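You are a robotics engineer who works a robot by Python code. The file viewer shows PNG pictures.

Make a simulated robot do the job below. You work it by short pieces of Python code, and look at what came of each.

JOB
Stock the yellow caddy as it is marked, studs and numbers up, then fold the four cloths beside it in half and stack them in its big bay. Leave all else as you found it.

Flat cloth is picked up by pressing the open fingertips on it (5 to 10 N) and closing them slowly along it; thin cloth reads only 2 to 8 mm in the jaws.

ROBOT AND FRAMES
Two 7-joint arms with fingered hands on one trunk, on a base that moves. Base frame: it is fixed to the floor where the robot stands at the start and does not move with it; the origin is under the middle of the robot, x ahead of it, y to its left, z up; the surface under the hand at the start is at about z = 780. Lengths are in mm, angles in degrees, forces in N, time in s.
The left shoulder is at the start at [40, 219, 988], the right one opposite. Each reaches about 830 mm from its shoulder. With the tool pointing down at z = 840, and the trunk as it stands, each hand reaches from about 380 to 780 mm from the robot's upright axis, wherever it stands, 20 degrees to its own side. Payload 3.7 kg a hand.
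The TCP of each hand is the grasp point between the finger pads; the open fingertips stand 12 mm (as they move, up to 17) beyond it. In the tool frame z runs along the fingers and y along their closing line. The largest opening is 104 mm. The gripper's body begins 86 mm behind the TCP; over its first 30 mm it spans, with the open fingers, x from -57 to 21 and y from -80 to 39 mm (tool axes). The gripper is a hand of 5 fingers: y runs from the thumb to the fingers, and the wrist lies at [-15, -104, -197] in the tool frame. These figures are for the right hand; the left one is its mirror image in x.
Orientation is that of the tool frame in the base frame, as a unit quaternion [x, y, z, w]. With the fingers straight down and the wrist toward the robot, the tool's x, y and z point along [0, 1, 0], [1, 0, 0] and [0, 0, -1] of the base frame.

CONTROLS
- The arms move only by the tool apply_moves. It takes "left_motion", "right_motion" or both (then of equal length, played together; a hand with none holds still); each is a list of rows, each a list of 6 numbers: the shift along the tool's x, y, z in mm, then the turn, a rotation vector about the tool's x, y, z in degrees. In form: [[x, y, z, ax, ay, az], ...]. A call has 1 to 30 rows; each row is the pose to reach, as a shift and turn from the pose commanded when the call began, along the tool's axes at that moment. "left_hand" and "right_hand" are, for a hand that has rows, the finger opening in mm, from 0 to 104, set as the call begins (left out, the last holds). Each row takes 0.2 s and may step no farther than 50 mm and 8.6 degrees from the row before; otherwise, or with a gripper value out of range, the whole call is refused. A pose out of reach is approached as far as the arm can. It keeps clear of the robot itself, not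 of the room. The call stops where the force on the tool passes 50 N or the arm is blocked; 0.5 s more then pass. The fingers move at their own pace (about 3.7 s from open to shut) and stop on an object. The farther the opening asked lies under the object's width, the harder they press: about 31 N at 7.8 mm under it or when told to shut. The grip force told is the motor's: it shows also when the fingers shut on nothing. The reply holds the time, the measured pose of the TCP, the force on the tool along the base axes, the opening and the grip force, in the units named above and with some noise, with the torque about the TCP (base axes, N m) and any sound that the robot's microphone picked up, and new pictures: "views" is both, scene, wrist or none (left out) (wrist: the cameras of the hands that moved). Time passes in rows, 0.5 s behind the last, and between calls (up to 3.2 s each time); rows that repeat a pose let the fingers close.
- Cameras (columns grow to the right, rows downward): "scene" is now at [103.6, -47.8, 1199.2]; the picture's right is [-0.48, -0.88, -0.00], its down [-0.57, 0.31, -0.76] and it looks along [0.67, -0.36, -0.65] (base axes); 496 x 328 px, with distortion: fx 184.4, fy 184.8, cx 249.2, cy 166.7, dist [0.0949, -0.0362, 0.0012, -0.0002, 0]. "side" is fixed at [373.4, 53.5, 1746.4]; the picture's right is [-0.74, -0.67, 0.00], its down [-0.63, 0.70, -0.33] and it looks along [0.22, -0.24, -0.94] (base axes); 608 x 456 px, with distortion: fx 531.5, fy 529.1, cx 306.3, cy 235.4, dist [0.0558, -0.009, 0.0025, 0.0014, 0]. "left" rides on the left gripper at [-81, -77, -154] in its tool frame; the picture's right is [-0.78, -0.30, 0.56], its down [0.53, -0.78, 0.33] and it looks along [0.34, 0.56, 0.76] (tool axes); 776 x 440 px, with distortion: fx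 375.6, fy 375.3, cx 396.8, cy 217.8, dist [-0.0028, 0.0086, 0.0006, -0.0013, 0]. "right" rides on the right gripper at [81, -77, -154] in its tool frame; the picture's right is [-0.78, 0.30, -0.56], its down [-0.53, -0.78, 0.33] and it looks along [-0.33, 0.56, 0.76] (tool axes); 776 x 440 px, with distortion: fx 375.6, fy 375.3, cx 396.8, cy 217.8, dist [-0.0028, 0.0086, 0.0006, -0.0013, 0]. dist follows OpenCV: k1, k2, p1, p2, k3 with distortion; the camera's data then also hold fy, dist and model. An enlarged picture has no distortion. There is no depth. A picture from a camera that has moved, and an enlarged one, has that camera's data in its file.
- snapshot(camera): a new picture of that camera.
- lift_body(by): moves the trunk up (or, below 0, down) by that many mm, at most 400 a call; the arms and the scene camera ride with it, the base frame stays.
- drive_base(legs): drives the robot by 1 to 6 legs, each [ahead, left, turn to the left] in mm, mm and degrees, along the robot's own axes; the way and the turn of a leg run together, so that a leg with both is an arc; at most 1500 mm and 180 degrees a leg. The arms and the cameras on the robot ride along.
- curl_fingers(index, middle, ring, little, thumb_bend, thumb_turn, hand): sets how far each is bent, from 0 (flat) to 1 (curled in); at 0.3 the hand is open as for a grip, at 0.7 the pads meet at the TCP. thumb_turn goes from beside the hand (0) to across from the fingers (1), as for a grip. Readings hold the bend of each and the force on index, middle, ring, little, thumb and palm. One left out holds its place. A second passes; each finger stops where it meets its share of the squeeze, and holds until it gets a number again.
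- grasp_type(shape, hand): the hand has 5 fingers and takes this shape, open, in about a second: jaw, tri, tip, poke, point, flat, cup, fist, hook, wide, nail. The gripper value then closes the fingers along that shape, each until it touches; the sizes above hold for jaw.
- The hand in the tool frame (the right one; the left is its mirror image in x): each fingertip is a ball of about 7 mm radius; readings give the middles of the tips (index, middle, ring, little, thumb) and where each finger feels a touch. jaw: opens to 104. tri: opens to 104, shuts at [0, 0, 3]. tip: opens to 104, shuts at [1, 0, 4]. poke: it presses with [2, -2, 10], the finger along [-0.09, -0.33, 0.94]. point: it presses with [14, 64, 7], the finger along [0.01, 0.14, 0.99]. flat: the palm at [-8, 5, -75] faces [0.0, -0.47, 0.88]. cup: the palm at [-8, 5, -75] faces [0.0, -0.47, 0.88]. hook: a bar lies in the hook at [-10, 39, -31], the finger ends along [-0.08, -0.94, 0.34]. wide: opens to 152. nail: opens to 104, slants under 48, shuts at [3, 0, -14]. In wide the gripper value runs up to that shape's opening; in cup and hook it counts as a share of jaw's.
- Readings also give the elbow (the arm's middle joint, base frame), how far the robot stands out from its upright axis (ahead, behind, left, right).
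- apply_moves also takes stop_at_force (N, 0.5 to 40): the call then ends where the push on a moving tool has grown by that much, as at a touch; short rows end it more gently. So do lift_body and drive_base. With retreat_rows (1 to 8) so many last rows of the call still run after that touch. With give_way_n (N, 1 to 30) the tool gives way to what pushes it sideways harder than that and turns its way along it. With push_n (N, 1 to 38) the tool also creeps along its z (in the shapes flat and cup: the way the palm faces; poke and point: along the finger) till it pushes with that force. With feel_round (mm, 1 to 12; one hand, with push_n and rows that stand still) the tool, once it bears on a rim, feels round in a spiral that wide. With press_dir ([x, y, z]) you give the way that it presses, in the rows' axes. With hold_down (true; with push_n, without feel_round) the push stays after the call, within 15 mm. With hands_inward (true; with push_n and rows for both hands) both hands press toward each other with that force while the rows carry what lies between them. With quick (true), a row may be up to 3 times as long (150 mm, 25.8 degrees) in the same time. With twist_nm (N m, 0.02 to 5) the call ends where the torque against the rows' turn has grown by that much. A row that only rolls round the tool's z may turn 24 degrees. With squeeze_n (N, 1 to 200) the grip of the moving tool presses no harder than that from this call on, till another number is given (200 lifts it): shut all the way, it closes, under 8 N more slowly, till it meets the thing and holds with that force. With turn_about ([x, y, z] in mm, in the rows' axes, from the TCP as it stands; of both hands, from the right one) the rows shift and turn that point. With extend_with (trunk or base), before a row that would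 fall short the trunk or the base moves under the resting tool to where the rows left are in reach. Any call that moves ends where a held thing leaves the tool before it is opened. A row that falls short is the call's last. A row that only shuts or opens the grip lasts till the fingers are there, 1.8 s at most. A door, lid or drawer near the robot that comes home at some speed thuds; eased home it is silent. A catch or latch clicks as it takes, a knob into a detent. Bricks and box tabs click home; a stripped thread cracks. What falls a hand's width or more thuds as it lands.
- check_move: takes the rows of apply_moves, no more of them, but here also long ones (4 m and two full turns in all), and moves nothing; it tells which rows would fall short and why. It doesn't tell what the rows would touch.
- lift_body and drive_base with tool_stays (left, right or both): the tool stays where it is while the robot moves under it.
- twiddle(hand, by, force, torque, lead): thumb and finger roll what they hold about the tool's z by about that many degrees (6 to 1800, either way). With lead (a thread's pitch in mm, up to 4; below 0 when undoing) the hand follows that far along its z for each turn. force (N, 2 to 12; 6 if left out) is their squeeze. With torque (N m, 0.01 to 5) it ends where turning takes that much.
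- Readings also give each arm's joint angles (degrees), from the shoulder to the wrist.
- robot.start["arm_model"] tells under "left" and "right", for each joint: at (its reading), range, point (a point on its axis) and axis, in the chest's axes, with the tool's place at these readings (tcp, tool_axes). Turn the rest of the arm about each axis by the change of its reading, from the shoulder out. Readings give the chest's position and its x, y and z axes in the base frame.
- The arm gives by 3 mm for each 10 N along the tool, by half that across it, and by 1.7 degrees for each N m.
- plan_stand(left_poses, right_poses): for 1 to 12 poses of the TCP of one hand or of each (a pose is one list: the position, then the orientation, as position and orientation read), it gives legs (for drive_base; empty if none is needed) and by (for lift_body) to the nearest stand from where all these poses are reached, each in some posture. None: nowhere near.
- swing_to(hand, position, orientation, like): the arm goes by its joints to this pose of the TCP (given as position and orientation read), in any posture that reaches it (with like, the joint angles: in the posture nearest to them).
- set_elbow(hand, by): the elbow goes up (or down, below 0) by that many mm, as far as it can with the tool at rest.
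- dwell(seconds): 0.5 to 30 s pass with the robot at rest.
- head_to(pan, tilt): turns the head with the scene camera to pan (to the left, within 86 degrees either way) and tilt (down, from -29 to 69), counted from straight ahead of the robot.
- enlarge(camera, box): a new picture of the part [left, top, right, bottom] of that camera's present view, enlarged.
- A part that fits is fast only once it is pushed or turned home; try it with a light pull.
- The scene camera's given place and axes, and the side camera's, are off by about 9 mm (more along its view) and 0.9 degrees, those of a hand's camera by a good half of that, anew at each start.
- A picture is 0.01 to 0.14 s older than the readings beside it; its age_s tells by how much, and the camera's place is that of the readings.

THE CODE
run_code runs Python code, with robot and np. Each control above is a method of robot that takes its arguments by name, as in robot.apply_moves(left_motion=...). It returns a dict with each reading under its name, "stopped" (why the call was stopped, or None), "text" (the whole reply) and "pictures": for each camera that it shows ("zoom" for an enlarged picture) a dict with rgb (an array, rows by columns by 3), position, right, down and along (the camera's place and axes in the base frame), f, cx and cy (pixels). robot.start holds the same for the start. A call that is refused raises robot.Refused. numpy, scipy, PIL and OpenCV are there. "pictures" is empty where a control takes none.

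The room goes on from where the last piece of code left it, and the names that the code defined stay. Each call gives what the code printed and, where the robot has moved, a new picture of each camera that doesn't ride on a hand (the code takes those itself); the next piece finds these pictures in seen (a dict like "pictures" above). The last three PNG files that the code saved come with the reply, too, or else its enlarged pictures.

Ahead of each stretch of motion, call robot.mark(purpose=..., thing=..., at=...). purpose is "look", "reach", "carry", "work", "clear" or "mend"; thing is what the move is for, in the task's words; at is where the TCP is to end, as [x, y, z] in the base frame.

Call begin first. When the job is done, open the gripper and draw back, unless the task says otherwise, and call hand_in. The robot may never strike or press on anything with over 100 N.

Request:
begin()

```text
The code runs in /workdir/runs/start0.
time: 0.0
left_position: [545.0, -27.3, 955.2]
left_orientation: [0.704, 0.71, -0.001, 0.002]
left_ft_force: [0.0, 0.0, 0.0]
left_moment: [0.0, 0.0, 0.0]
left_grip_width: 103.6
left_grip_force: 0.1
left_shape: jaw
left_bend: [0.3, 0.3, 0.3, 0.3, 0.3, 0.97]
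left_finger forces: [0.0, 0.0, 0.1, 0.1, 0.1, 0.0]
left_fingertips: [[-6.2, 58.3, 2.8], [11.4, 58.4, 4.4], [27.9, 59.8, 0.0], [43.3, 57.1, -18.9], [0.4, -58.7, 2.7]]
left_joint angles: [106.7, 10.4, -81.8, 81.2, -110.5, 91.1, -110.2]
left_elbow: [341.0, 256.9, 1081.1]
right_position: [355.8, -476.8, 959.5]
right_orientation: [0.706, 0.708, 0.002, 0.004]
right_ft_force: [0.0, 0.0, 0.0]
right_moment: [0.0, 0.0, 0.0]
right_grip_width: 103.6
right_grip_force: 0.2
right_shape: jaw
right_bend: [0.3, 0.3, 0.3, 0.3, 0.3, 0.97]
right_finger forces: [0.1, 0.1, 0.1, 0.1, 0.0, 0.0]
right_fingertips: [[5.7, 57.9, 3.1], [-11.1, 58.7, 4.5], [-28.4, 59.0, 0.0], [-43.2, 56.4, -18.8], [0.4, -58.5, 2.3]]
right_joint angles: [42.1, 117.1, -26.7, 110.4, 110.4, -62.4, 7.5]
right_elbow: [-38.0, -506.1, 1100.9]
trunk travel left (down, up): [-224.0, 247.0]
robot x, y, heading: [-1.7, -3.3, 0.2]
stands out: [620.0, 430.0, 320.0, 570.0]
chest position: [0.5, -2.1, 986.9]
chest axes: [[1.0, 0.0, -0.0006], [0.0, 1.0, 0.0021], [0.0006, -0.0021, 1.0]]
head pan, tilt: [-28.6, 40.5]
at 0 s; pictures: scene, side
```

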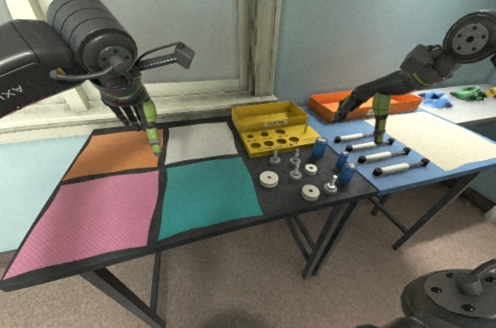

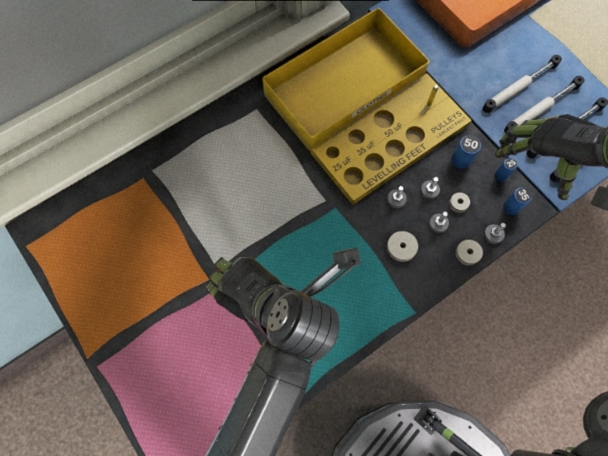

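```python
import numpy as np, json
from PIL import Image
print(robot.start.keys())
print(robot.start['arm_model'])
for k,v in robot.start['pictures'].items():
    print(k, {a:(b if a!='rgb' else b.shape) for a,b in v.items()})
def save(p,name,scale=1):
    im=Image.fromarray(p['rgb'])
    if scale!=1: im=im.resize((int(im.width*scale),int(im.height*scale)),Image.LANCZOS)
    im.save(name)
r=robot.enlarge(camera='side',box=[300,60,480,210]); z1=r['pictures']['zoom']; save(z1,'z1.png')
print({a:(b if a!='rgb' else b.shape) for a,b in z1.items()})
r=robot.enlarge(camera='side',box=[370,125,550,275]); z2=r['pictures']['zoom']; save(z2,'z2.png')
r=robot.enlarge(camera='scene',box=[220,90,370,210]); z3=r['pictures']['zoom']; save(z3,'z3.png')
```

```text
dict_keys(['stopped', 'text', 'time', 'left_position', 'left_orientation', 'left_ft_force', 'left_moment', 'left_grip_width', 'left_grip_force', 'left_shape', 'left_bend', 'left_finger forces', 'left_fingertips', 'left_joint angles', 'left_elbow', 'right_position', 'right_orientation', 'right_ft_force', 'right_moment', 'right_grip_width', 'right_grip_force', 'right_shape', 'right_bend', 'right_finger forces', 'right_fingertips', 'right_joint angles', 'right_elbow', 'trunk travel left (down, up)', 'robot x, y, heading', 'stands out', 'chest position', 'chest axes', 'head pan, tilt', 'pictures', 'arm_model'])
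{'left': {'at': [106.69, 10.38, -81.82, 81.24, -110.55, 91.12, -110.18], 'range': [[-66.0, 170.0], [-23.0, 147.0], [-147.0, 147.0], [2.0, 144.0], [-164.0, 164.0], [-115.0, 115.0], [-172.0, 172.0]], 'point': [[39.4, 152.7, 0.3], [39.4, 221.3, 0.1], [129.1, 238.5, 27.0], [340.8, 259.2, 93.6], [384.5, 178.1, 120.2], [438.7, -7.9, 166.1], [471.9, -7.9, 122.3]], 'axis': [[0.0, -1.0, 0.0021], [-0.2877, 0.002, 0.9577], [-0.942, -0.1808, -0.2826], [0.3094, -0.142, -0.9403], [-0.2719, 0.9343, -0.2305], [0.7447, 0.356, 0.5645], [-0.6041, 0.0, 0.7969]], 'slides': [False, False, False, False, False, False, False], 'tcp': [543.8, -23.3, -30.8], 'tool_axes': [[-0.0094, 0.9999, -0.0071], [1.0, 0.0094, 0.0028], [0.0029, -0.007, -1.0]]}, 'right': {'at': [42.13, 117.12, -26.7, 110.41, 110.44, -62.36, 7.53], 'range': [[-66.0, 170.0], [-23.0, 147.0], [-147.0, 147.0], [2.0, 144.0], [-164.0, 164.0], [-115.0, 115.0], [-172.0, 172.0]], 'point': [[39.4, -148.5, 0.9], [39.4, -217.0, 1.1], [10.3, -301.7, 33.4], [-39.0, -503.2, 114.9], [53.5, -510.2, 139.0], [248.4, -486.5, 172.1], [281.9, -486.8, 128.4]], 'axis': [[0.0, -1.0, 0.0021], [-0.7412, -0.0014, -0.6712], [-0.306, -0.8893, 0.3398], [-0.2007, 0.4091, 0.8901], [0.9789, 0.1188, 0.1661], [0.1055, -0.9906, 0.0868], [0.609, -0.0047, -0.7931]], 'slides': [False, False, False, False, False, False, False], 'tcp': [354.6, -472.8, -24.3], 'tool_axes': [[-0.0016, 1.0, -0.0071], [1.0, 0.0016, 0.009], [0.0091, -0.0071, -0.9999]]}}
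scene {'position': array([ 103.6,  -47.8, 1199.2]), 'right': array([-0.479 , -0.8778, -0.0016]), 'down': array([-0.5703,  0.3126, -0.7596]), 'along': array([ 0.6673, -0.363 , -0.6504]), 'f': 184.4, 'cx': 249.2, 'cy': 166.7, 'fy': 184.8, 'dist': array([ 0.0949, -0.0362,  0.0012, -0.0002,  0.    ]), 'model': 'radial', 'age_s': 0.075, 'rgb': (328, 496, 3)}
right {'position': array([ 278.5, -394.8, 1113. ]), 'right': array([ 0.2921, -0.7749,  0.5607]), 'down': array([-0.7736, -0.5361, -0.3378]), 'along': array([ 0.5623, -0.3351, -0.756 ]), 'f': 375.6, 'cx': 396.8, 'cy': 217.8, 'fy': 375.3, 'dist': array([-0.0028,  0.0086,  0.0006, -0.0013,  0.    ]), 'model': 'radial', 'age_s': 0.08, 'rgb': (440, 776, 3)}
left {'position': array([ 468.3, -109.1, 1109. ]), 'right': array([-0.2881, -0.7797, -0.5559]), 'down': array([-0.7807,  0.5274, -0.335 ]), 'along': array([ 0.5544,  0.3375, -0.7607]), 'f': 375.6, 'cx': 396.8, 'cy': 217.8, 'fy': 375.3, 'dist': array([-0.0028,  0.0086,  0.0006, -0.0013,  0.    ]), 'model': 'radial', 'age_s': 0.081, 'rgb': (440, 776, 3)}
side {'position': array([ 373.4,   53.5, 1746.4]), 'right': array([-0.7424, -0.6699,  0.    ]), 'down': array([-0.6331,  0.7016, -0.3271]), 'along': array([ 0.2191, -0.2428, -0.945 ]), 'f': 531.5, 'cx': 306.3, 'cy': 235.4, 'fy': 529.1, 'dist': array([ 0.0558, -0.009 ,  0.0025,  0.0014,  0.    ]), 'model': 'radial', 'age_s': 0.067, 'rgb': (456, 608, 3)}
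{'position': array([ 373.4,   53.5, 1746.4]), 'right': array([-0.7424, -0.6699,  0.    ]), 'down': array([-0.6331,  0.7016, -0.3271]), 'along': array([ 0.2191, -0.2428, -0.945 ]), 'f': 1609.4, 'cx': 52.3, 'cy': 531.5, 'age_s': 0.067, 'rgb': (454, 608, 3)}
at 0 s; pictures: z1.png, z2.png, z3.png
```

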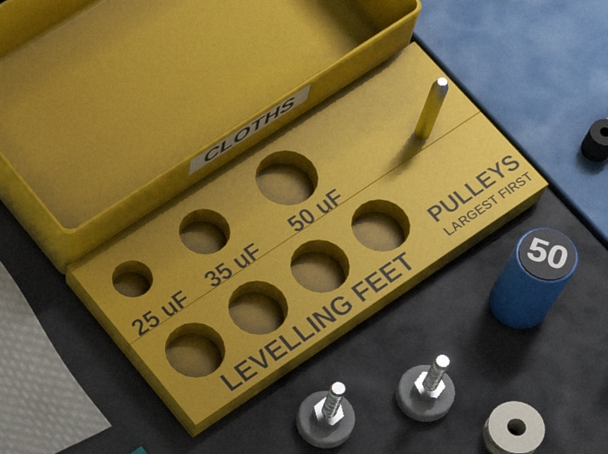

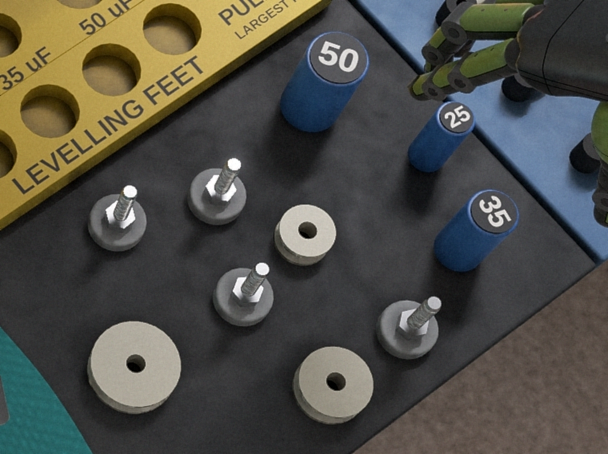

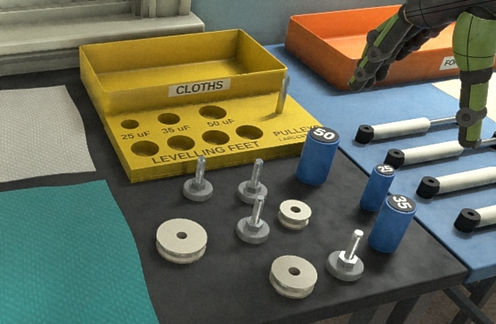

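```python
S0=robot.start['pictures']
save(S0['right'],'r0.png',1.5); save(S0['left'],'l0.png',1.5); save(S0['side'],'s0.png',2)
```

```text
at 0 s; pictures: r0.png, l0.png, s0.png
```

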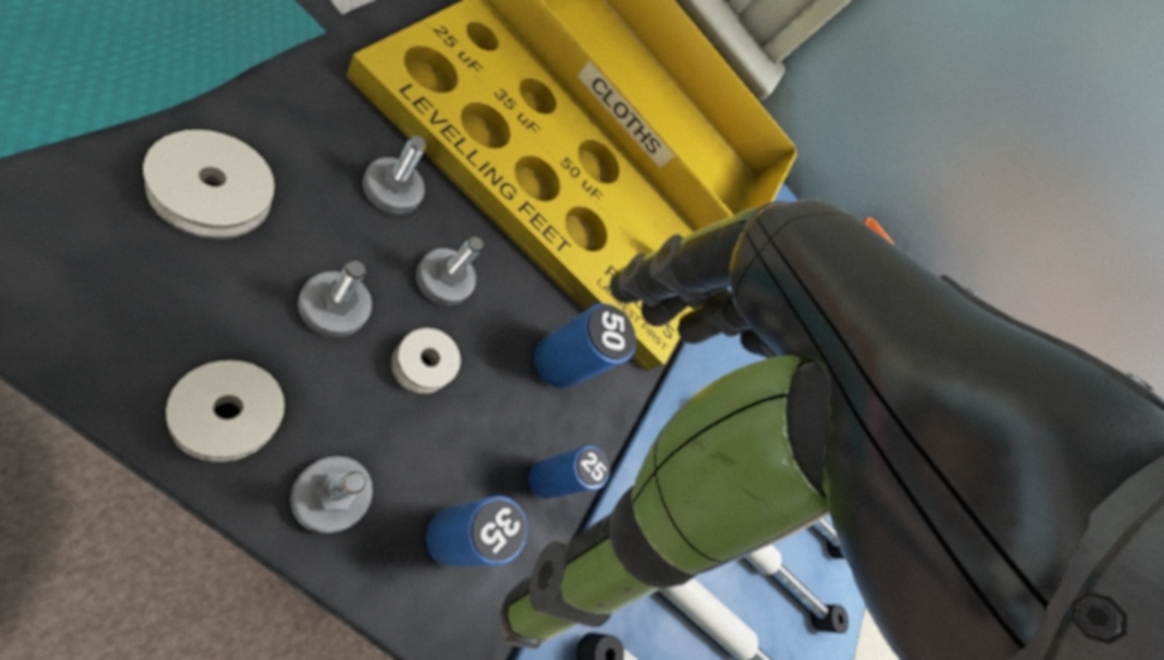

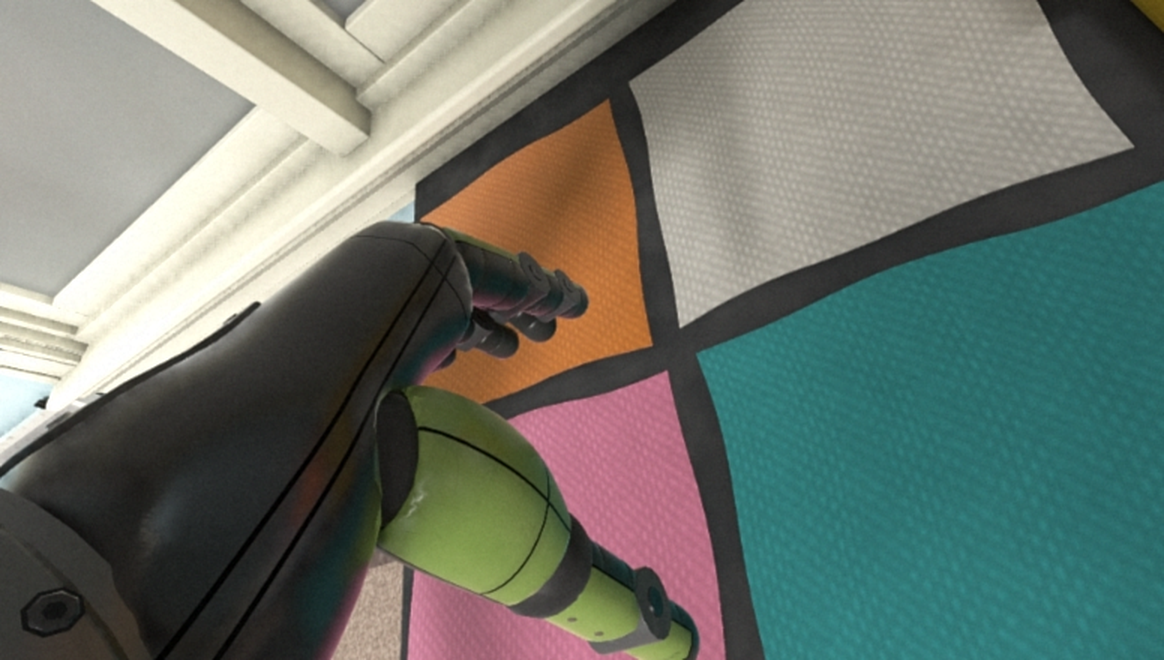

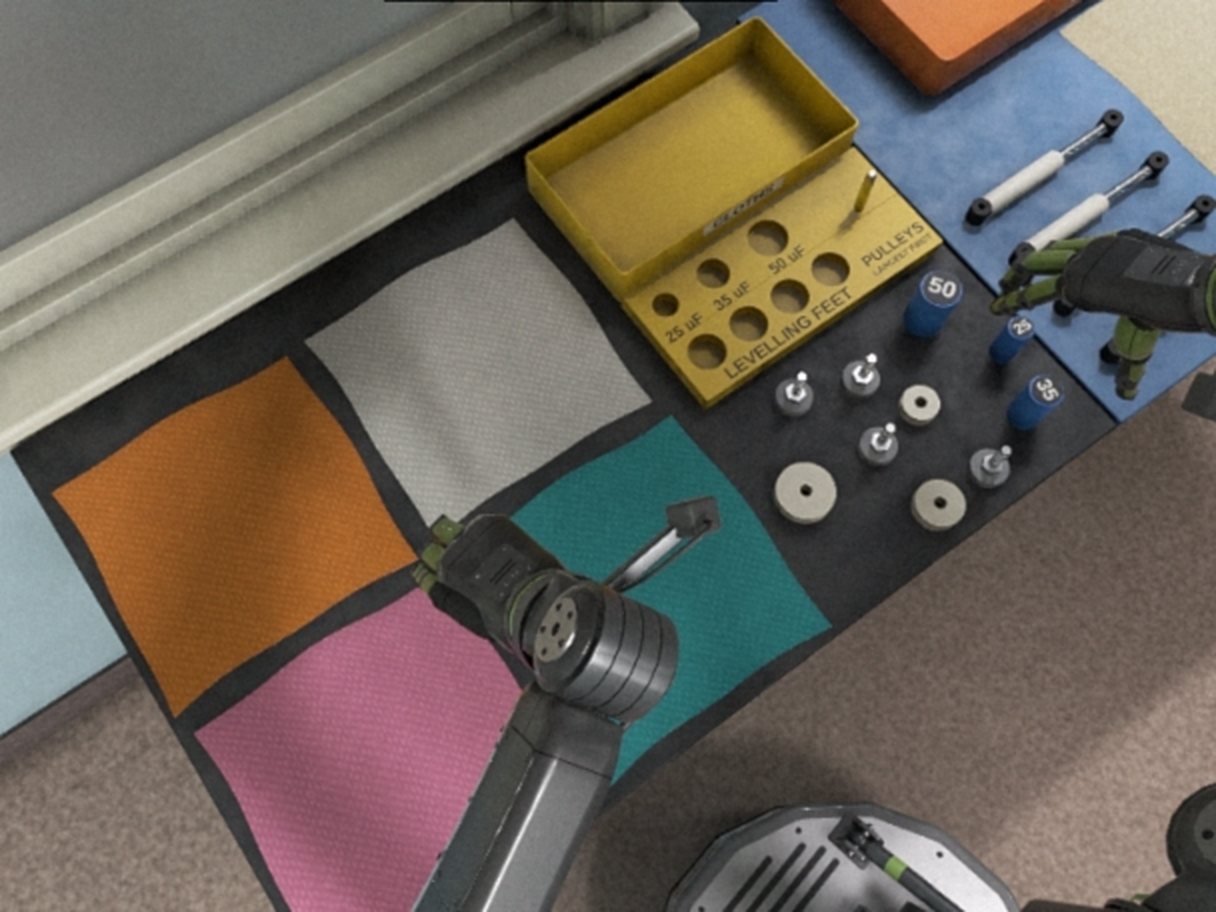

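```python
import cv2
from scipy.spatial.transform import Rotation as Rot
from scipy.optimize import least_squares
def K_of(p): return np.array([[p['f'],0,p['cx']],[0,p.get('fy',p['f']),p['cy']],[0,0,1.]])
def D_of(p): return np.array(p.get('dist',np.zeros(5)),float)
def R_of(p):
    M=np.array([p['right'],p['down'],p['along']],float)
    U,_,Vt=np.linalg.svd(M); return U@Vt
def ray(p,u,v):
    n=cv2.undistortPoints(np.array([[[u,v]]],float),K_of(p),D_of(p))[0,0]
    d=R_of(p).T@np.array([n[0],n[1],1.]); return np.array(p['position'],float),d/np.linalg.norm(d)
def onz(p,u,v,z):
    o,d=ray(p,u,v); return o+d*(z-o[2])/d[2]
def proj(p,X):
    X=np.atleast_2d(np.array(X,float)); Y=(X-p['position'])@R_of(p).T
    uv,_=cv2.projectPoints(Y,np.zeros(3),np.zeros(3),K_of(p),D_of(p)); return uv[:,0,:]
def tri(obs):
    A=np.zeros((3,3));b=np.zeros(3);rs=[]
    for p,u,v in obs:
        o,d=ray(p,u,v);M=np.eye(3)-np.outer(d,d);A+=M;b+=M@o;rs.append((o,M))
    X=np.linalg.solve(A,b); return X,[round(float(np.linalg.norm(M@(X-o))),1) for o,M in rs]
def zoom(cam,box,name=None,scale=1):
    z=robot.enlarge(camera=cam,box=box)['pictures']['zoom']
    if name: save(z,name,scale)
    return z
np.set_printoptions(precision=1,suppress=True)
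zr1=zoom('right',[70,60,350,270],'a.png',1.5)
zr2=zoom('right',[90,200,430,400],'b.png',1.5)
zr3=zoom('right',[220,0,540,250],'c.png',1.5)
for z in (zr1,zr2,zr3): print(z['rgb'].shape,z['f'],z['cx'],z['cy'])
```

```text
(443, 776, 3) 790.5 778.9 332.5
(443, 776, 3) 830.2 688.4 39.5
(443, 776, 3) 663.6 417.0 385.6
at 0 s; pictures: a.png, b.png, c.png
```

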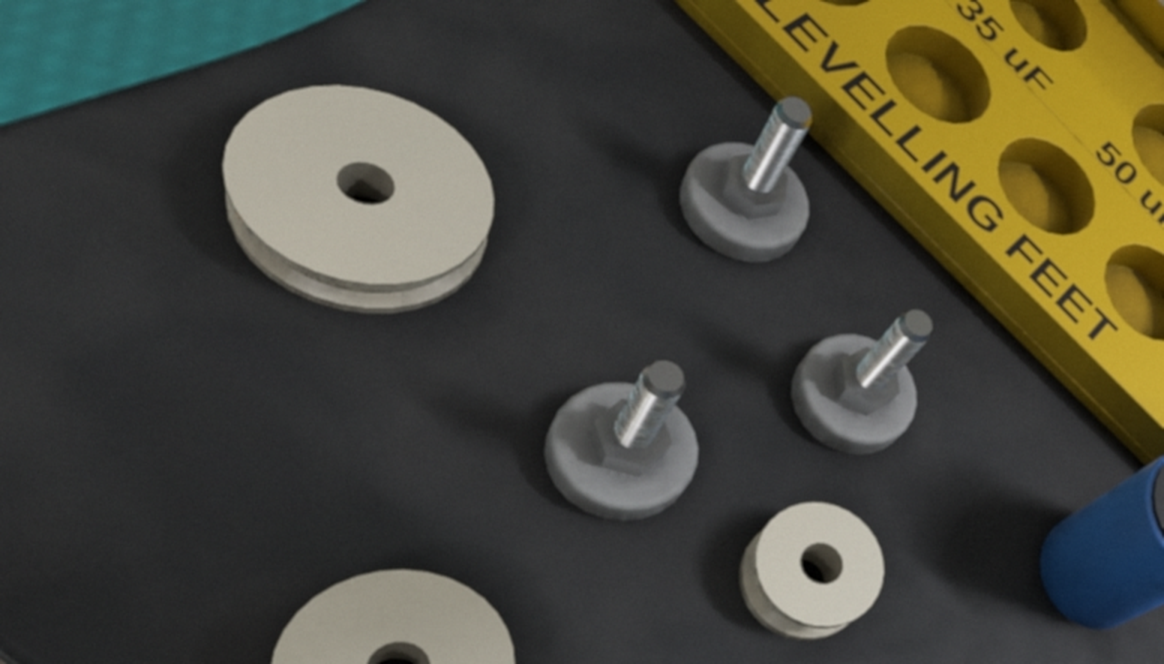

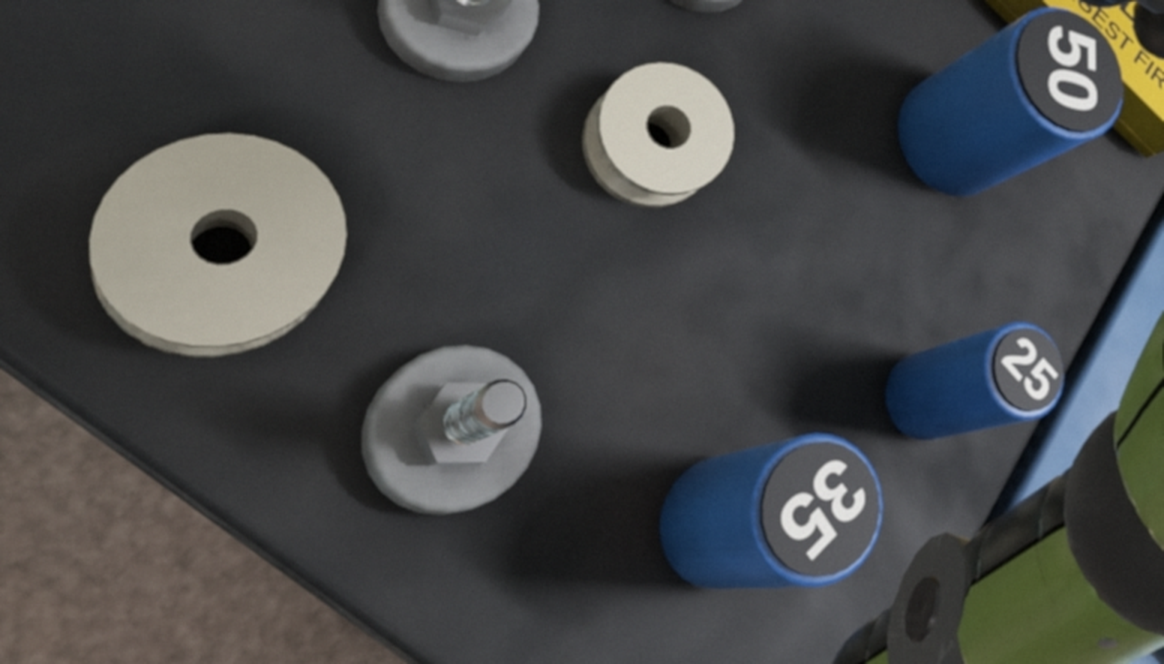

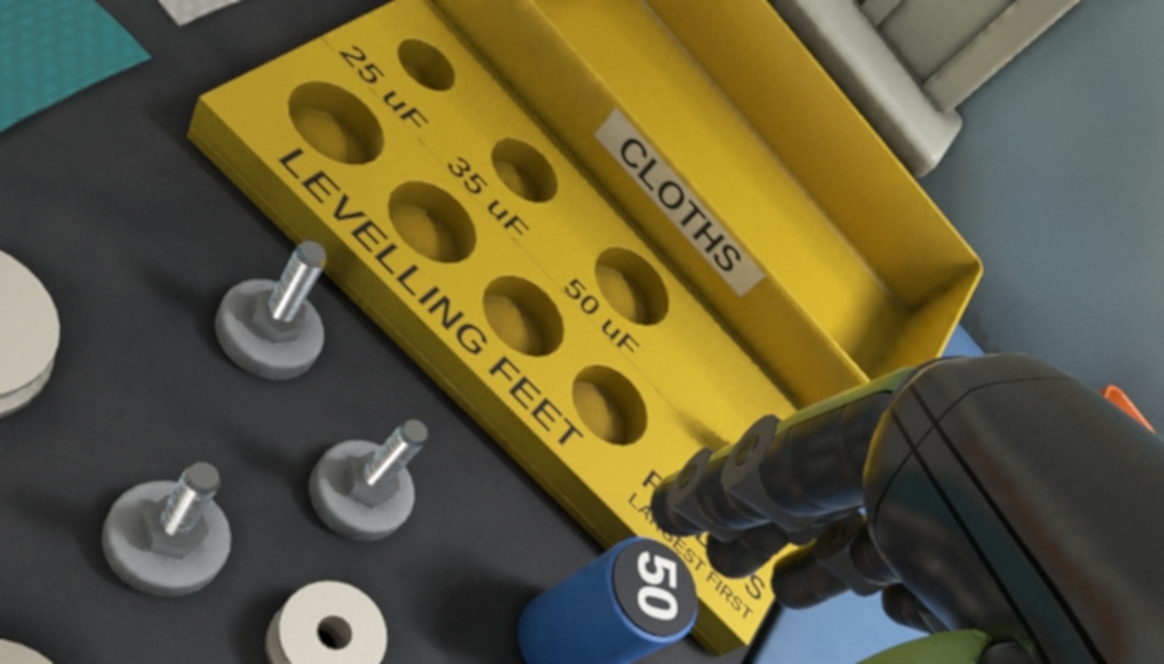

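```python
def s15(u,v,s=1.5): return ((u+0.5)/s-0.5,(v+0.5)/s-0.5)
OBS=[]
def add(cam,p,d,s=1):
    for k,(u,v) in d.items():
        u,v=s15(u,v,s); OBS.append((cam,p,k,u,v))
add('right',zr1,dict(pL=(365.5,182.5),fA=(793,113),fB=(916,325),fC=(664,379),pS=(822,563)),1.5)
add('right',zr2,dict(pM=(224,236),fD=(503,403),c50=(1069,71),c25=(1029,370),c35=(820,509)),1.5)
add('right',zr3,dict(h25=(426,64),h35=(524,170),h50=(632,286),h1=(336,123),h2=(432,222),h3=(523,316),h4=(610,405),FL=(199,97),tealFR=(151,58),greyNR=(181,25)),1.5)
add('side',z1,dict(h25=(132,278),h35=(204,231),h50=(287,177),h1=(195,350),h2=(258,307),h3=(320,265),h4=(381,225),peg=(442,82),pegb=(421,137),FL=(193,435),greyNR=(111,426)))
add('side',z2,dict(c50=(339,57),c25=(456,118),c35=(493,211),fA=(130,191),fB=(234,165),fC=(262,269),fD=(433,303),pL=(135,363),pM=(336,381),pS=(307,230)))
add('side',S0['side'],dict(tealFR=(670,415)),2)
add('scene',z3,dict(h25=(130,124),h35=(169,118),h50=(212,112),h1=(142,149),h2=(179,143),h3=(215,137),h4=(249,132),peg=(287,77),pegb=(281,113),fA=(201,158),fB=(259,161),fC=(260,198),fD=(358,233),pL=(182,235),pM=(294,272),pS=(294,209),c50=(323,134),c25=(384,169),c35=(401,204),tealFR=(104,179),greyNR=(94,171)))
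names=sorted({o[2] for o in OBS})
P0={}
for n in names:
    X,e=tri([(p,u,v) for c,p,k,u,v in OBS if k==n]); P0[n]=X; print(n,X,e)
```

```text
FL [ 571.3 -298.4  808.1] [4.4, 4.4]
c25 [ 393.2 -547.5  838.5] [5.2, 3.9, 8.1]
c35 [ 339.1 -508.8  839.1] [5.6, 3.6, 8.9]
c50 [ 471.5 -523.2  852.3] [4.5, 3.5, 7.4]
fA [ 513.5 -368.5  841. ] [3.0, 2.9, 5.4]
fB [ 476.3 -426.5  840.4] [4.2, 3.7, 7.2]
fC [ 421.6 -383.   838.8] [4.3, 3.2, 7.0]
fD [ 331.3 -436.5  835.1] [5.2, 3.5, 8.5]
greyNR [ 616.  -272.9  788.5] [2.9, 1.4, 2.7]
h1 [ 605.2 -341.4  808.9] [2.8, 1.2, 3.0]
h2 [ 593.8 -392.6  809.2] [3.1, 2.1, 4.4]
h25 [ 667.1 -353.8  811.5] [2.7, 3.2, 5.1]
h3 [ 582.3 -443.7  809.8] [3.4, 3.1, 5.9]
h35 [ 654.3 -412.   811.5] [2.9, 3.7, 5.8]
h4 [ 570.9 -494.3  809.5] [4.2, 3.5, 6.9]
h50 [ 639.8 -480.   810.8] [3.5, 3.3, 5.9]
pL [ 444.7 -298.1  801.2] [4.0, 2.7, 6.2]
pM [ 344.8 -372.9  797.2] [5.6, 2.6, 8.0]
pS [ 419.3 -442.4  799.4] [4.6, 2.7, 6.8]
peg [ 595.4 -575.7  860.4] [5.3, 5.3]
pegb [ 593.3 -574.9  801.3] [7.3, 7.3]
tealFR [ 592.9 -275.1  788.4] [2.1, 2.2, 3.4]
at 0 s; pictures: none, as the robot has not moved
```

```python
def adj(p,c):
    q=dict(p); Rm=Rot.from_rotvec(np.radians(c[3:6])).as_matrix()
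    q['position']=np.array(p['position'])+c[:3]
    for k in('right','down','along'): q[k]=Rm@np.array(p[k])
    return q
cams=['right','side','scene']; sig=dict(right=(3.5,0.35),side=(6,0.55),scene=(6,0.55))
def res(x):
    C={c:x[6*i:6*i+6] for i,c in enumerate(cams)}; P={n:x[18+3*i:21+3*i] for i,n in enumerate(names)}
    r=[]
    for c,p,k,u,v in OBS: r+=list((proj(adj(p,C[c]),P[k])[0]-[u,v])/1.0)
    for c in cams: r+=list(C[c][:3]/sig[c][0])+list(C[c][3:]/sig[c][1])
    hs=[P[k][2] for k in('h1','h2','h3','h4','h25','h35','h50','FL','pegb')]
    r+=list((np.array(hs)-np.mean(hs))/0.3)
    hs=[P[k][2] for k in('fA','fB','fC','fD')]; r+=list((np.array(hs)-np.mean(hs))/0.3)
    r+=[(P['tealFR'][2]-781.5)/3,(P['greyNR'][2]-781.5)/3]
    return np.array(r)
x0=np.concatenate([np.zeros(18)]+[P0[n] for n in names])
sol=least_squares(res,x0); x=sol.x
C={c:x[6*i:6*i+6] for i,c in enumerate(cams)}; P={n:x[18+3*i:21+3*i] for i,n in enumerate(names)}
np.set_printoptions(precision=2,suppress=True)
print(C, sol.cost)
for n in names: print(n,P[n])
print(np.abs(sol.fun[:2*len(OBS)]).max())
za=zoom('side',[320,100,420,200],'a.png',1.6)
zb=zoom('side',[395,65,495,175],'b.png',1.6)
zc=zoom('side',[250,0,450,150],'c.png',1.6)
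```

```text
{'right': array([-3.3 , -0.18, -2.24,  0.25,  0.54,  0.06]), 'side': array([ 0.13,  0.12,  7.08,  0.27,  0.25, -0.01]), 'scene': array([ 9.56,  0.4 , -8.32, -0.24,  0.37,  0.37])} 56.14869377214741
FL [ 568.14 -297.61  802.69]
c25 [ 391.85 -544.1   836.56]
c35 [ 337.43 -503.69  839.7 ]
c50 [ 470.92 -521.13  847.4 ]
fA [ 512.44 -365.65  835.33]
fB [ 475.71 -423.9   835.33]
fC [ 420.04 -379.78  835.32]
fD [ 329.45 -432.39  835.27]
greyNR [ 614.36 -270.16  782.63]
h1 [ 603.88 -339.18  802.92]
h2 [ 593.12 -390.35  802.92]
h25 [ 668.21 -351.11  803.01]
h3 [ 582.23 -441.55  802.92]
h35 [ 655.58 -409.84  802.95]
h4 [ 571.06 -492.4   802.92]
h50 [ 640.75 -478.45  802.93]
pL [ 442.37 -294.39  798.15]
pM [ 342.54 -368.95  797.56]
pS [ 417.32 -439.23  796.62]
peg [ 595.02 -569.17  858.87]
pegb [ 592.24 -564.71  802.87]
tealFR [ 590.97 -272.01  782.32]
5.944006873934768
at 0 s; pictures: a.png, b.png, c.png
```

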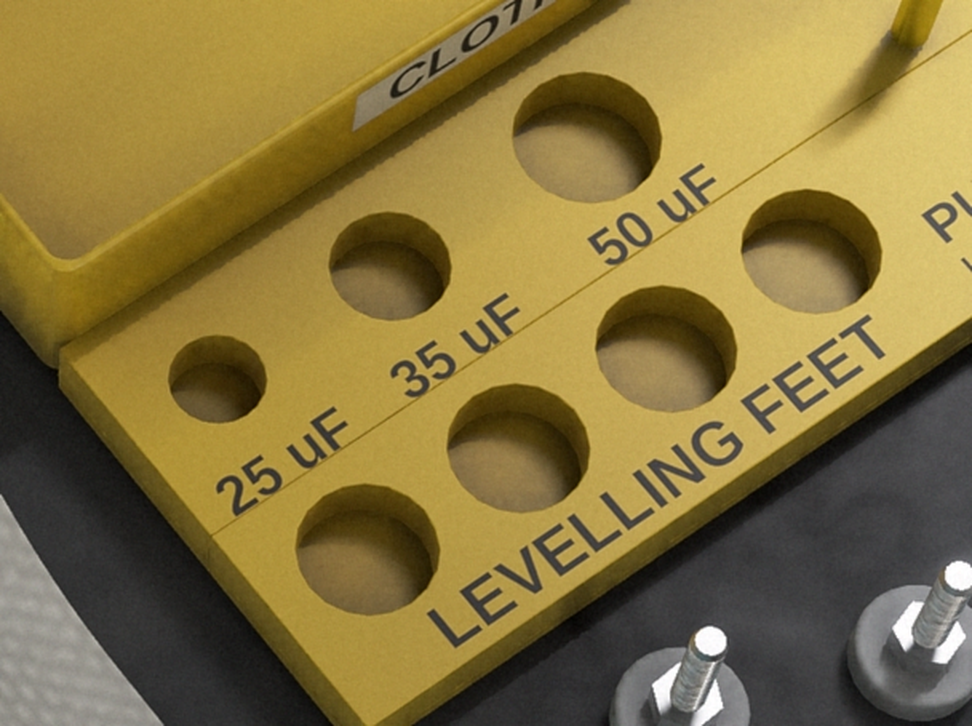

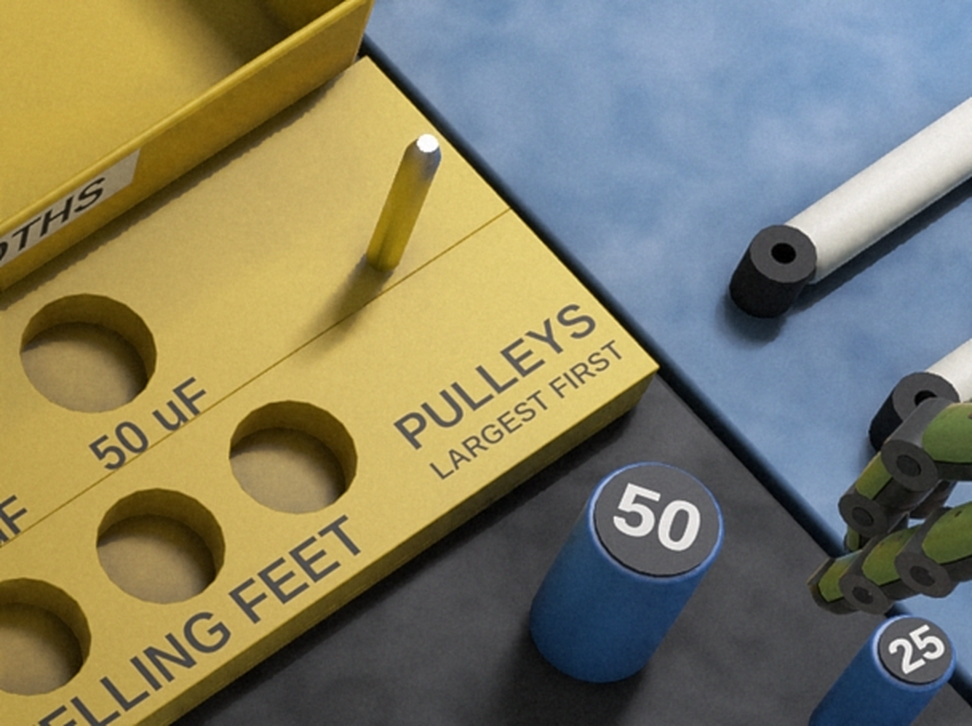

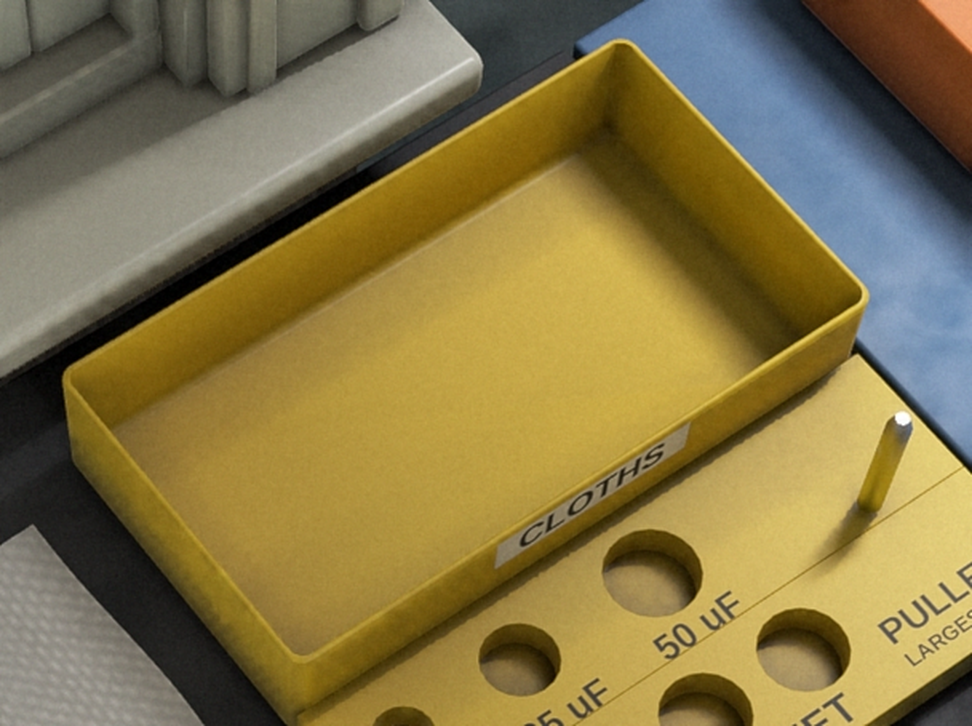

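```python
from scipy.ndimage import map_coordinates, gaussian_filter
def circ(c,r,n=72):
    a=np.linspace(0,2*np.pi,n,endpoint=False); return np.array(c)+r*np.c_[np.cos(a),np.sin(a),0*a]
def edgepts(p,c,r,w=3.0,n=72,sg=1.0,minG=0.0):
    img=np.stack([gaussian_filter(p['rgb'][...,i].astype(float),sg) for i in range(3)],-1)
    H,W=img.shape[:2]; out=[]; ts=np.linspace(-w,w,int(w*20)+1)
    for a in np.linspace(0,2*np.pi,n,endpoint=False):
        X=np.array(c)+np.outer(r+ts,[np.cos(a),np.sin(a),0]); uv=proj(p,X)
        if uv.min()<1 or uv[:,0].max()>W-2 or uv[:,1].max()>H-2: continue
        v=np.stack([map_coordinates(img[...,i],[uv[:,1],uv[:,0]],order=1) for i in range(3)],-1)
        g=np.linalg.norm(np.gradient(v,axis=0),axis=1); i=int(np.argmax(g))
        if 0<i<len(ts)-1 and g[i]>minG: out.append((uv[i],X[i],g[i]))
    return out
def fitc(p,c,r,w=3.0,it=2,fixr=False,sg=1.0):
    c=np.array(c,float)
    for k in range(it):
        E=edgepts(p,c,r,w if k==0 else min(w,1.5),sg=sg); X=np.array([e[1] for e in E])
        f=lambda q:np.hypot(X[:,0]-q[0],X[:,1]-q[1])-(r if fixr else q[2])
        s=least_squares(f,[c[0],c[1],r],loss='cauchy',f_scale=0.25); c[:2]=s.x[:2]
        if not fixr: r=s.x[2]
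    inl=np.abs(s.fun)<0.5
    return c,r,inl.mean(),np.array([e[0] for e in E])[inl]
def overlay(p,items,name,scale=1.5):
    im=cv2.resize(p['rgb'],None,fx=scale,fy=scale,interpolation=cv2.INTER_CUBIC).copy()
    for X in items:
        uv=(proj(p,X)+0.5)*scale-0.5
        for u,v in uv:
            if abs(u)<5000 and abs(v)<5000: cv2.circle(im,(int(round(u)),int(round(v))),1,(255,0,0),-1)
    Image.fromarray(im).save(name)
R0=dict(h1=17.5,h2=17.5,h3=17.5,h4=17.5,h25=12.5,h35=15.5,h50=18.5,pL=28,pM=25,pS=18,c25=10,c35=13,c50=16)
for cam,pl in (('side',[za,z2,zb]),('right',[zr1,zr2,zr3])):
  for p in pl:
    q=adj(p,C[cam])
    for k,r in R0.items():
        uv=proj(q,circ(P[k],r)); H,W=p['rgb'].shape[:2]
        if uv.min()<0 or uv[:,0].max()>W or uv[:,1].max()>H: continue
        c,rr,fr,_=fitc(q,P[k],r); print(cam,k,c,round(rr,2),round(fr,2))
```

```text
side h1 [ 604.01 -339.94  802.92] 19.47 1.0
side h2 [ 593.07 -390.72  802.92] 19.5 1.0
side h3 [ 582.17 -441.51  802.92] 19.49 1.0
side h4 [ 571.29 -492.22  802.92] 19.52 1.0
side h25 [ 668.02 -351.4   803.01] 13.49 1.0
side h35 [ 655.42 -410.02  802.95] 16.99 1.0
side h50 [ 640.72 -478.35  802.93] 21.01 1.0
side h2 [ 593.21 -390.78  802.92] 19.42 1.0
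side h3 [ 582.3  -441.52  802.92] 19.47 0.99
side h4 [ 571.44 -492.25  802.92] 19.47 0.99
side pL [ 442.74 -294.46  798.15] 28.07 0.99
side pM [ 342.84 -368.91  797.56] 23.04 0.96
side pS [ 417.06 -439.32  796.62] 18.11 0.99
side c25 [ 393.51 -542.79  836.56] 10.29 0.49
side c35 [ 337.15 -504.35  839.7 ] 15.05 0.67
side c50 [ 471.64 -519.18  847.4 ] 16.79 0.82
side h3 [ 582.25 -441.57  802.92] 19.49 0.99
side h4 [ 571.36 -492.3   802.92] 19.51 1.0
side h50 [ 640.8  -478.43  802.93] 20.99 1.0
side c25 [ 393.6  -543.17  836.56] 10.25 0.46
side c50 [ 471.23 -521.25  847.4 ] 18.86 0.87
right h2 [ 593.25 -390.33  802.92] 19.37 0.97
right h3 [ 582.25 -441.36  802.92] 19.36 0.96
right pL [ 442.12 -294.39  798.15] 28.15 0.97
right pS [ 417.14 -439.18  796.62] 18.22 0.97
right pM [ 341.61 -369.24  797.56] 23.83 0.65
right pS [ 417.27 -439.13  796.62] 18.21 0.97
right c25 [ 392.26 -544.29  836.56] 11.5 0.78
right c35 [ 338.45 -504.    839.7 ] 14.72 0.76
right c50 [ 471.16 -520.99  847.4 ] 18.59 0.82
right h1 [ 604.14 -339.28  802.92] 19.33 0.92
right h2 [ 593.22 -390.29  802.92] 19.32 0.93
right h3 [ 582.26 -441.31  802.92] 19.29 0.96
right h4 [ 571.21 -492.22  802.92] 19.25 0.94
right h25 [ 668.22 -350.68  803.01] 13.29 0.89
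right h35 [ 655.61 -409.67  802.95] 16.75 0.88
right h50 [ 640.77 -478.17  802.93] 20.77 0.83
right c50 [ 470.91 -520.9   847.4 ] 18.44 0.88
at 0 s; pictures: none, as the robot has not moved
```

```python
sd=adj(S0['side'],C['side']); sc=adj(S0['scene'],C['scene']); rc=adj(S0['right'],C['right'])
zcq=adj(zc,C['side']); z3q=adj(z3,C['scene']); zr3q=adj(zr3,C['right']); zbq=adj(zb,C['side'])
bay={}
for k,a,b in (('NL',(299,660),(104,98)),('FL',(66,375),(79,45)),('FR',(622,42),(240,29)),('NR',(866,293),(287,68))):
    X,e=tri([(zcq,*s15(*a,1.6)),(z3q,*b)]); bay[k]=X; print(k,X,e)
print('peg base',onz(zbq,*s15(382,258,1.6),802.9),'top',[onz(zbq,*s15(427,143,1.6),z) for z in (855,858,861)])
for k in ('pL','pM','pS'):
    for p in (adj(z2,C['side']),adj(zr1,C['right']),adj(zr2,C['right'])):
        try: print(k,fitc(p,P[k],5.5,w=2)[:3])
        except Exception as e: pass
for k in ('fA','fB','fC','fD'):
    for p in (adj(z2,C['side']),adj(zr1,C['right']),adj(zr2,C['right'])):
        try: print(k,fitc(p,P[k],4.5,w=2)[:3],fitc(p,[*P[k][:2],789],18,w=3)[:3])
        except Exception as e: pass
cl=dict(grey=[(514,220),(305,343),(432,525),(651,402)],orange=[(287,357),(53,493),(176,717),(416,559)],pink=[(196,735),(420,585)],teal=[(670,415),(831,626),(613,782),(512,515)])
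for k,v in cl.items(): print(k,[onz(sd,*s15(*a,2),782) for a in v])
print('table',[onz(sd,*s15(*a,2),781) for a in [(1117,422),(700,725),(10,455),(270,905),(740,20)]])
# top-down mosaic from the side camera
def topview(p,x0,x1,y0,y1,z,s=1.0):
    xs=np.arange(x1,x0,-1/s); ys=np.arange(y1,y0,-1/s); Y,X=np.meshgrid(ys,xs)
    uv=proj(p,np.c_[X.ravel(),Y.ravel(),np.full(X.size,z)]).reshape(*X.shape,2).astype(np.float32)
    im=cv2.remap(p['rgb'],uv[...,0],uv[...,1],cv2.INTER_CUBIC).copy()
    return im
def grid(im,x0,x1,y0,y1,s,step=100):
    im=im.copy()
    for x in np.arange(np.ceil(x0/step)*step,x1,step):
        r=int(round((x1-x)*s)); ov=im.copy(); cv2.line(ov,(0,r),(im.shape[1],r),(255,255,255),1); im=cv2.addWeighted(ov,0.35,im,0.65,0); cv2.putText(im,str(int(x)),(2,r-2),0,0.4,(255,255,0),1)
    for y in np.arange(np.ceil(y0/step)*step,y1,step):
        c=int(round((y1-y)*s)); ov=im.copy(); cv2.line(ov,(c,0),(c,im.shape[0]),(255,255,255),1); im=cv2.addWeighted(ov,0.35,im,0.65,0); cv2.putText(im,str(int(y)),(c+2,12),0,0.4,(255,255,0),1)
    return im
Image.fromarray(grid(topview(sd,200,1050,-750,450,782,1),200,1050,-750,450,1)).save('a.png')
Image.fromarray(grid(topview(sc,200,1050,-750,450,782,1),200,1050,-750,450,1)).save('b.png')
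save(S0['scene'],'c.png',2.4)
```

```text
NL [ 714.69 -336.46  827.3 ] [2.2, 2.2]
FL [ 867.79 -364.8   844.  ] [1.0, 1.0]
FR [ 807.85 -653.31  839.24] [0.1, 0.1]
NR [ 649.75 -623.08  837.55] [0.1, 0.1]
peg base [ 594.17 -565.95  802.9 ] top [array([ 596.42, -572.27,  855.  ]), array([ 595.68, -570.18,  858.  ]), array([ 594.93, -568.09,  861.  ])]
pL (array([ 442.73, -294.53,  798.15]), np.float64(5.848031444023505), np.float64(0.9861111111111112))
pL (array([ 442.14, -294.41,  798.15]), np.float64(5.934340100738502), np.float64(1.0))
pM (array([ 342.82, -369.01,  797.56]), np.float64(5.844314447712174), np.float64(1.0))
pM (array([ 342.39, -368.94,  797.56]), np.float64(5.9866396701631475), np.float64(1.0))
pM (array([ 342.51, -368.89,  797.56]), np.float64(5.958568139390008), np.float64(1.0))
pS (array([ 417.09, -439.41,  796.62]), np.float64(5.8352323548492295), np.float64(1.0))
pS (array([ 417.16, -439.23,  796.62]), np.float64(5.866682451764905), np.float64(1.0))
pS (array([ 417.28, -439.21,  796.62]), np.float64(5.877556755857105), np.float64(1.0))
fA (array([ 513.17, -366.42,  835.33]), np.float64(4.0441883637504885), np.float64(0.9861111111111112)) (array([ 513.25, -366.87,  789.  ]), np.float64(18.10186642284631), np.float64(0.8873239436619719))
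fA (array([ 512.25, -365.56,  835.33]), np.float64(5.111015035180752), np.float64(0.8028169014084507)) (array([ 514.51, -365.23,  789.  ]), np.float64(18.460044904355666), np.float64(0.9))
fB (array([ 476.41, -424.6 ,  835.33]), np.float64(4.079023125824617), np.float64(1.0)) (array([ 476.52, -425.15,  789.  ]), np.float64(18.129931308521126), np.float64(0.9428571428571428))
fB (array([ 475.56, -423.89,  835.33]), np.float64(5.052609242830646), np.float64(0.6119402985074627)) (array([ 477.5 , -424.11,  789.  ]), np.float64(18.388160965833574), np.float64(0.8714285714285714))
fC (array([ 420.62, -380.34,  835.32]), np.float64(4.008560931351519), np.float64(1.0)) (array([ 420.67, -380.76,  789.  ]), np.float64(18.153853611961285), np.float64(0.9583333333333334))
fC (array([ 419.73, -379.64,  835.32]), np.float64(4.92029374527116), np.float64(0.7746478873239436)) (array([ 421.32, -379.49,  789.  ]), np.float64(18.41912187301492), np.float64(0.8450704225352113))
fD (array([ 329.57, -432.74,  835.27]), np.float64(3.9962496495897617), np.float64(1.0)) (array([ 329.47, -433.24,  789.  ]), np.float64(18.15952932517783), np.float64(0.8507462686567164))
fD (array([ 329.44, -432.39,  835.27]), np.float64(3.946356803626053), np.float64(0.9027777777777778)) (array([ 329.06, -432.04,  789.  ]), np.float64(18.907064016021582), np.float64(0.8888888888888888))
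grey [array([ 858.11, -328.72,  782.  ]), array([914.86, -85.48, 782.  ]), array([685.28, -35.98, 782.  ]), array([ 614.77, -269.83,  782.  ])]
orange [array([916.68, -63.  , 782.  ]), array([973.62, 179.92, 782.  ]), array([727.3 , 239.26, 782.  ]), array([672.79,  -2.61, 782.  ])]
pink [array([702.27, 237.78, 782.  ]), array([652.23,  12.36, 782.  ])]
teal [array([ 591.74, -271.93,  782.  ]), array([ 345.42, -213.04,  782.  ]), array([401.58,  22.65, 782.  ]), array([635.85, -93.78, 782.  ])]
table [array([ 266.2 , -556.04,  781.  ]), array([376.66, -65.28, 781.  ]), array([1034.64,  182.74,  781.  ]), array([550.19, 286.91, 781.  ]), array([ 847.9 , -683.84,  781.  ])]
at 0 s; pictures: a.png, b.png, c.png
```

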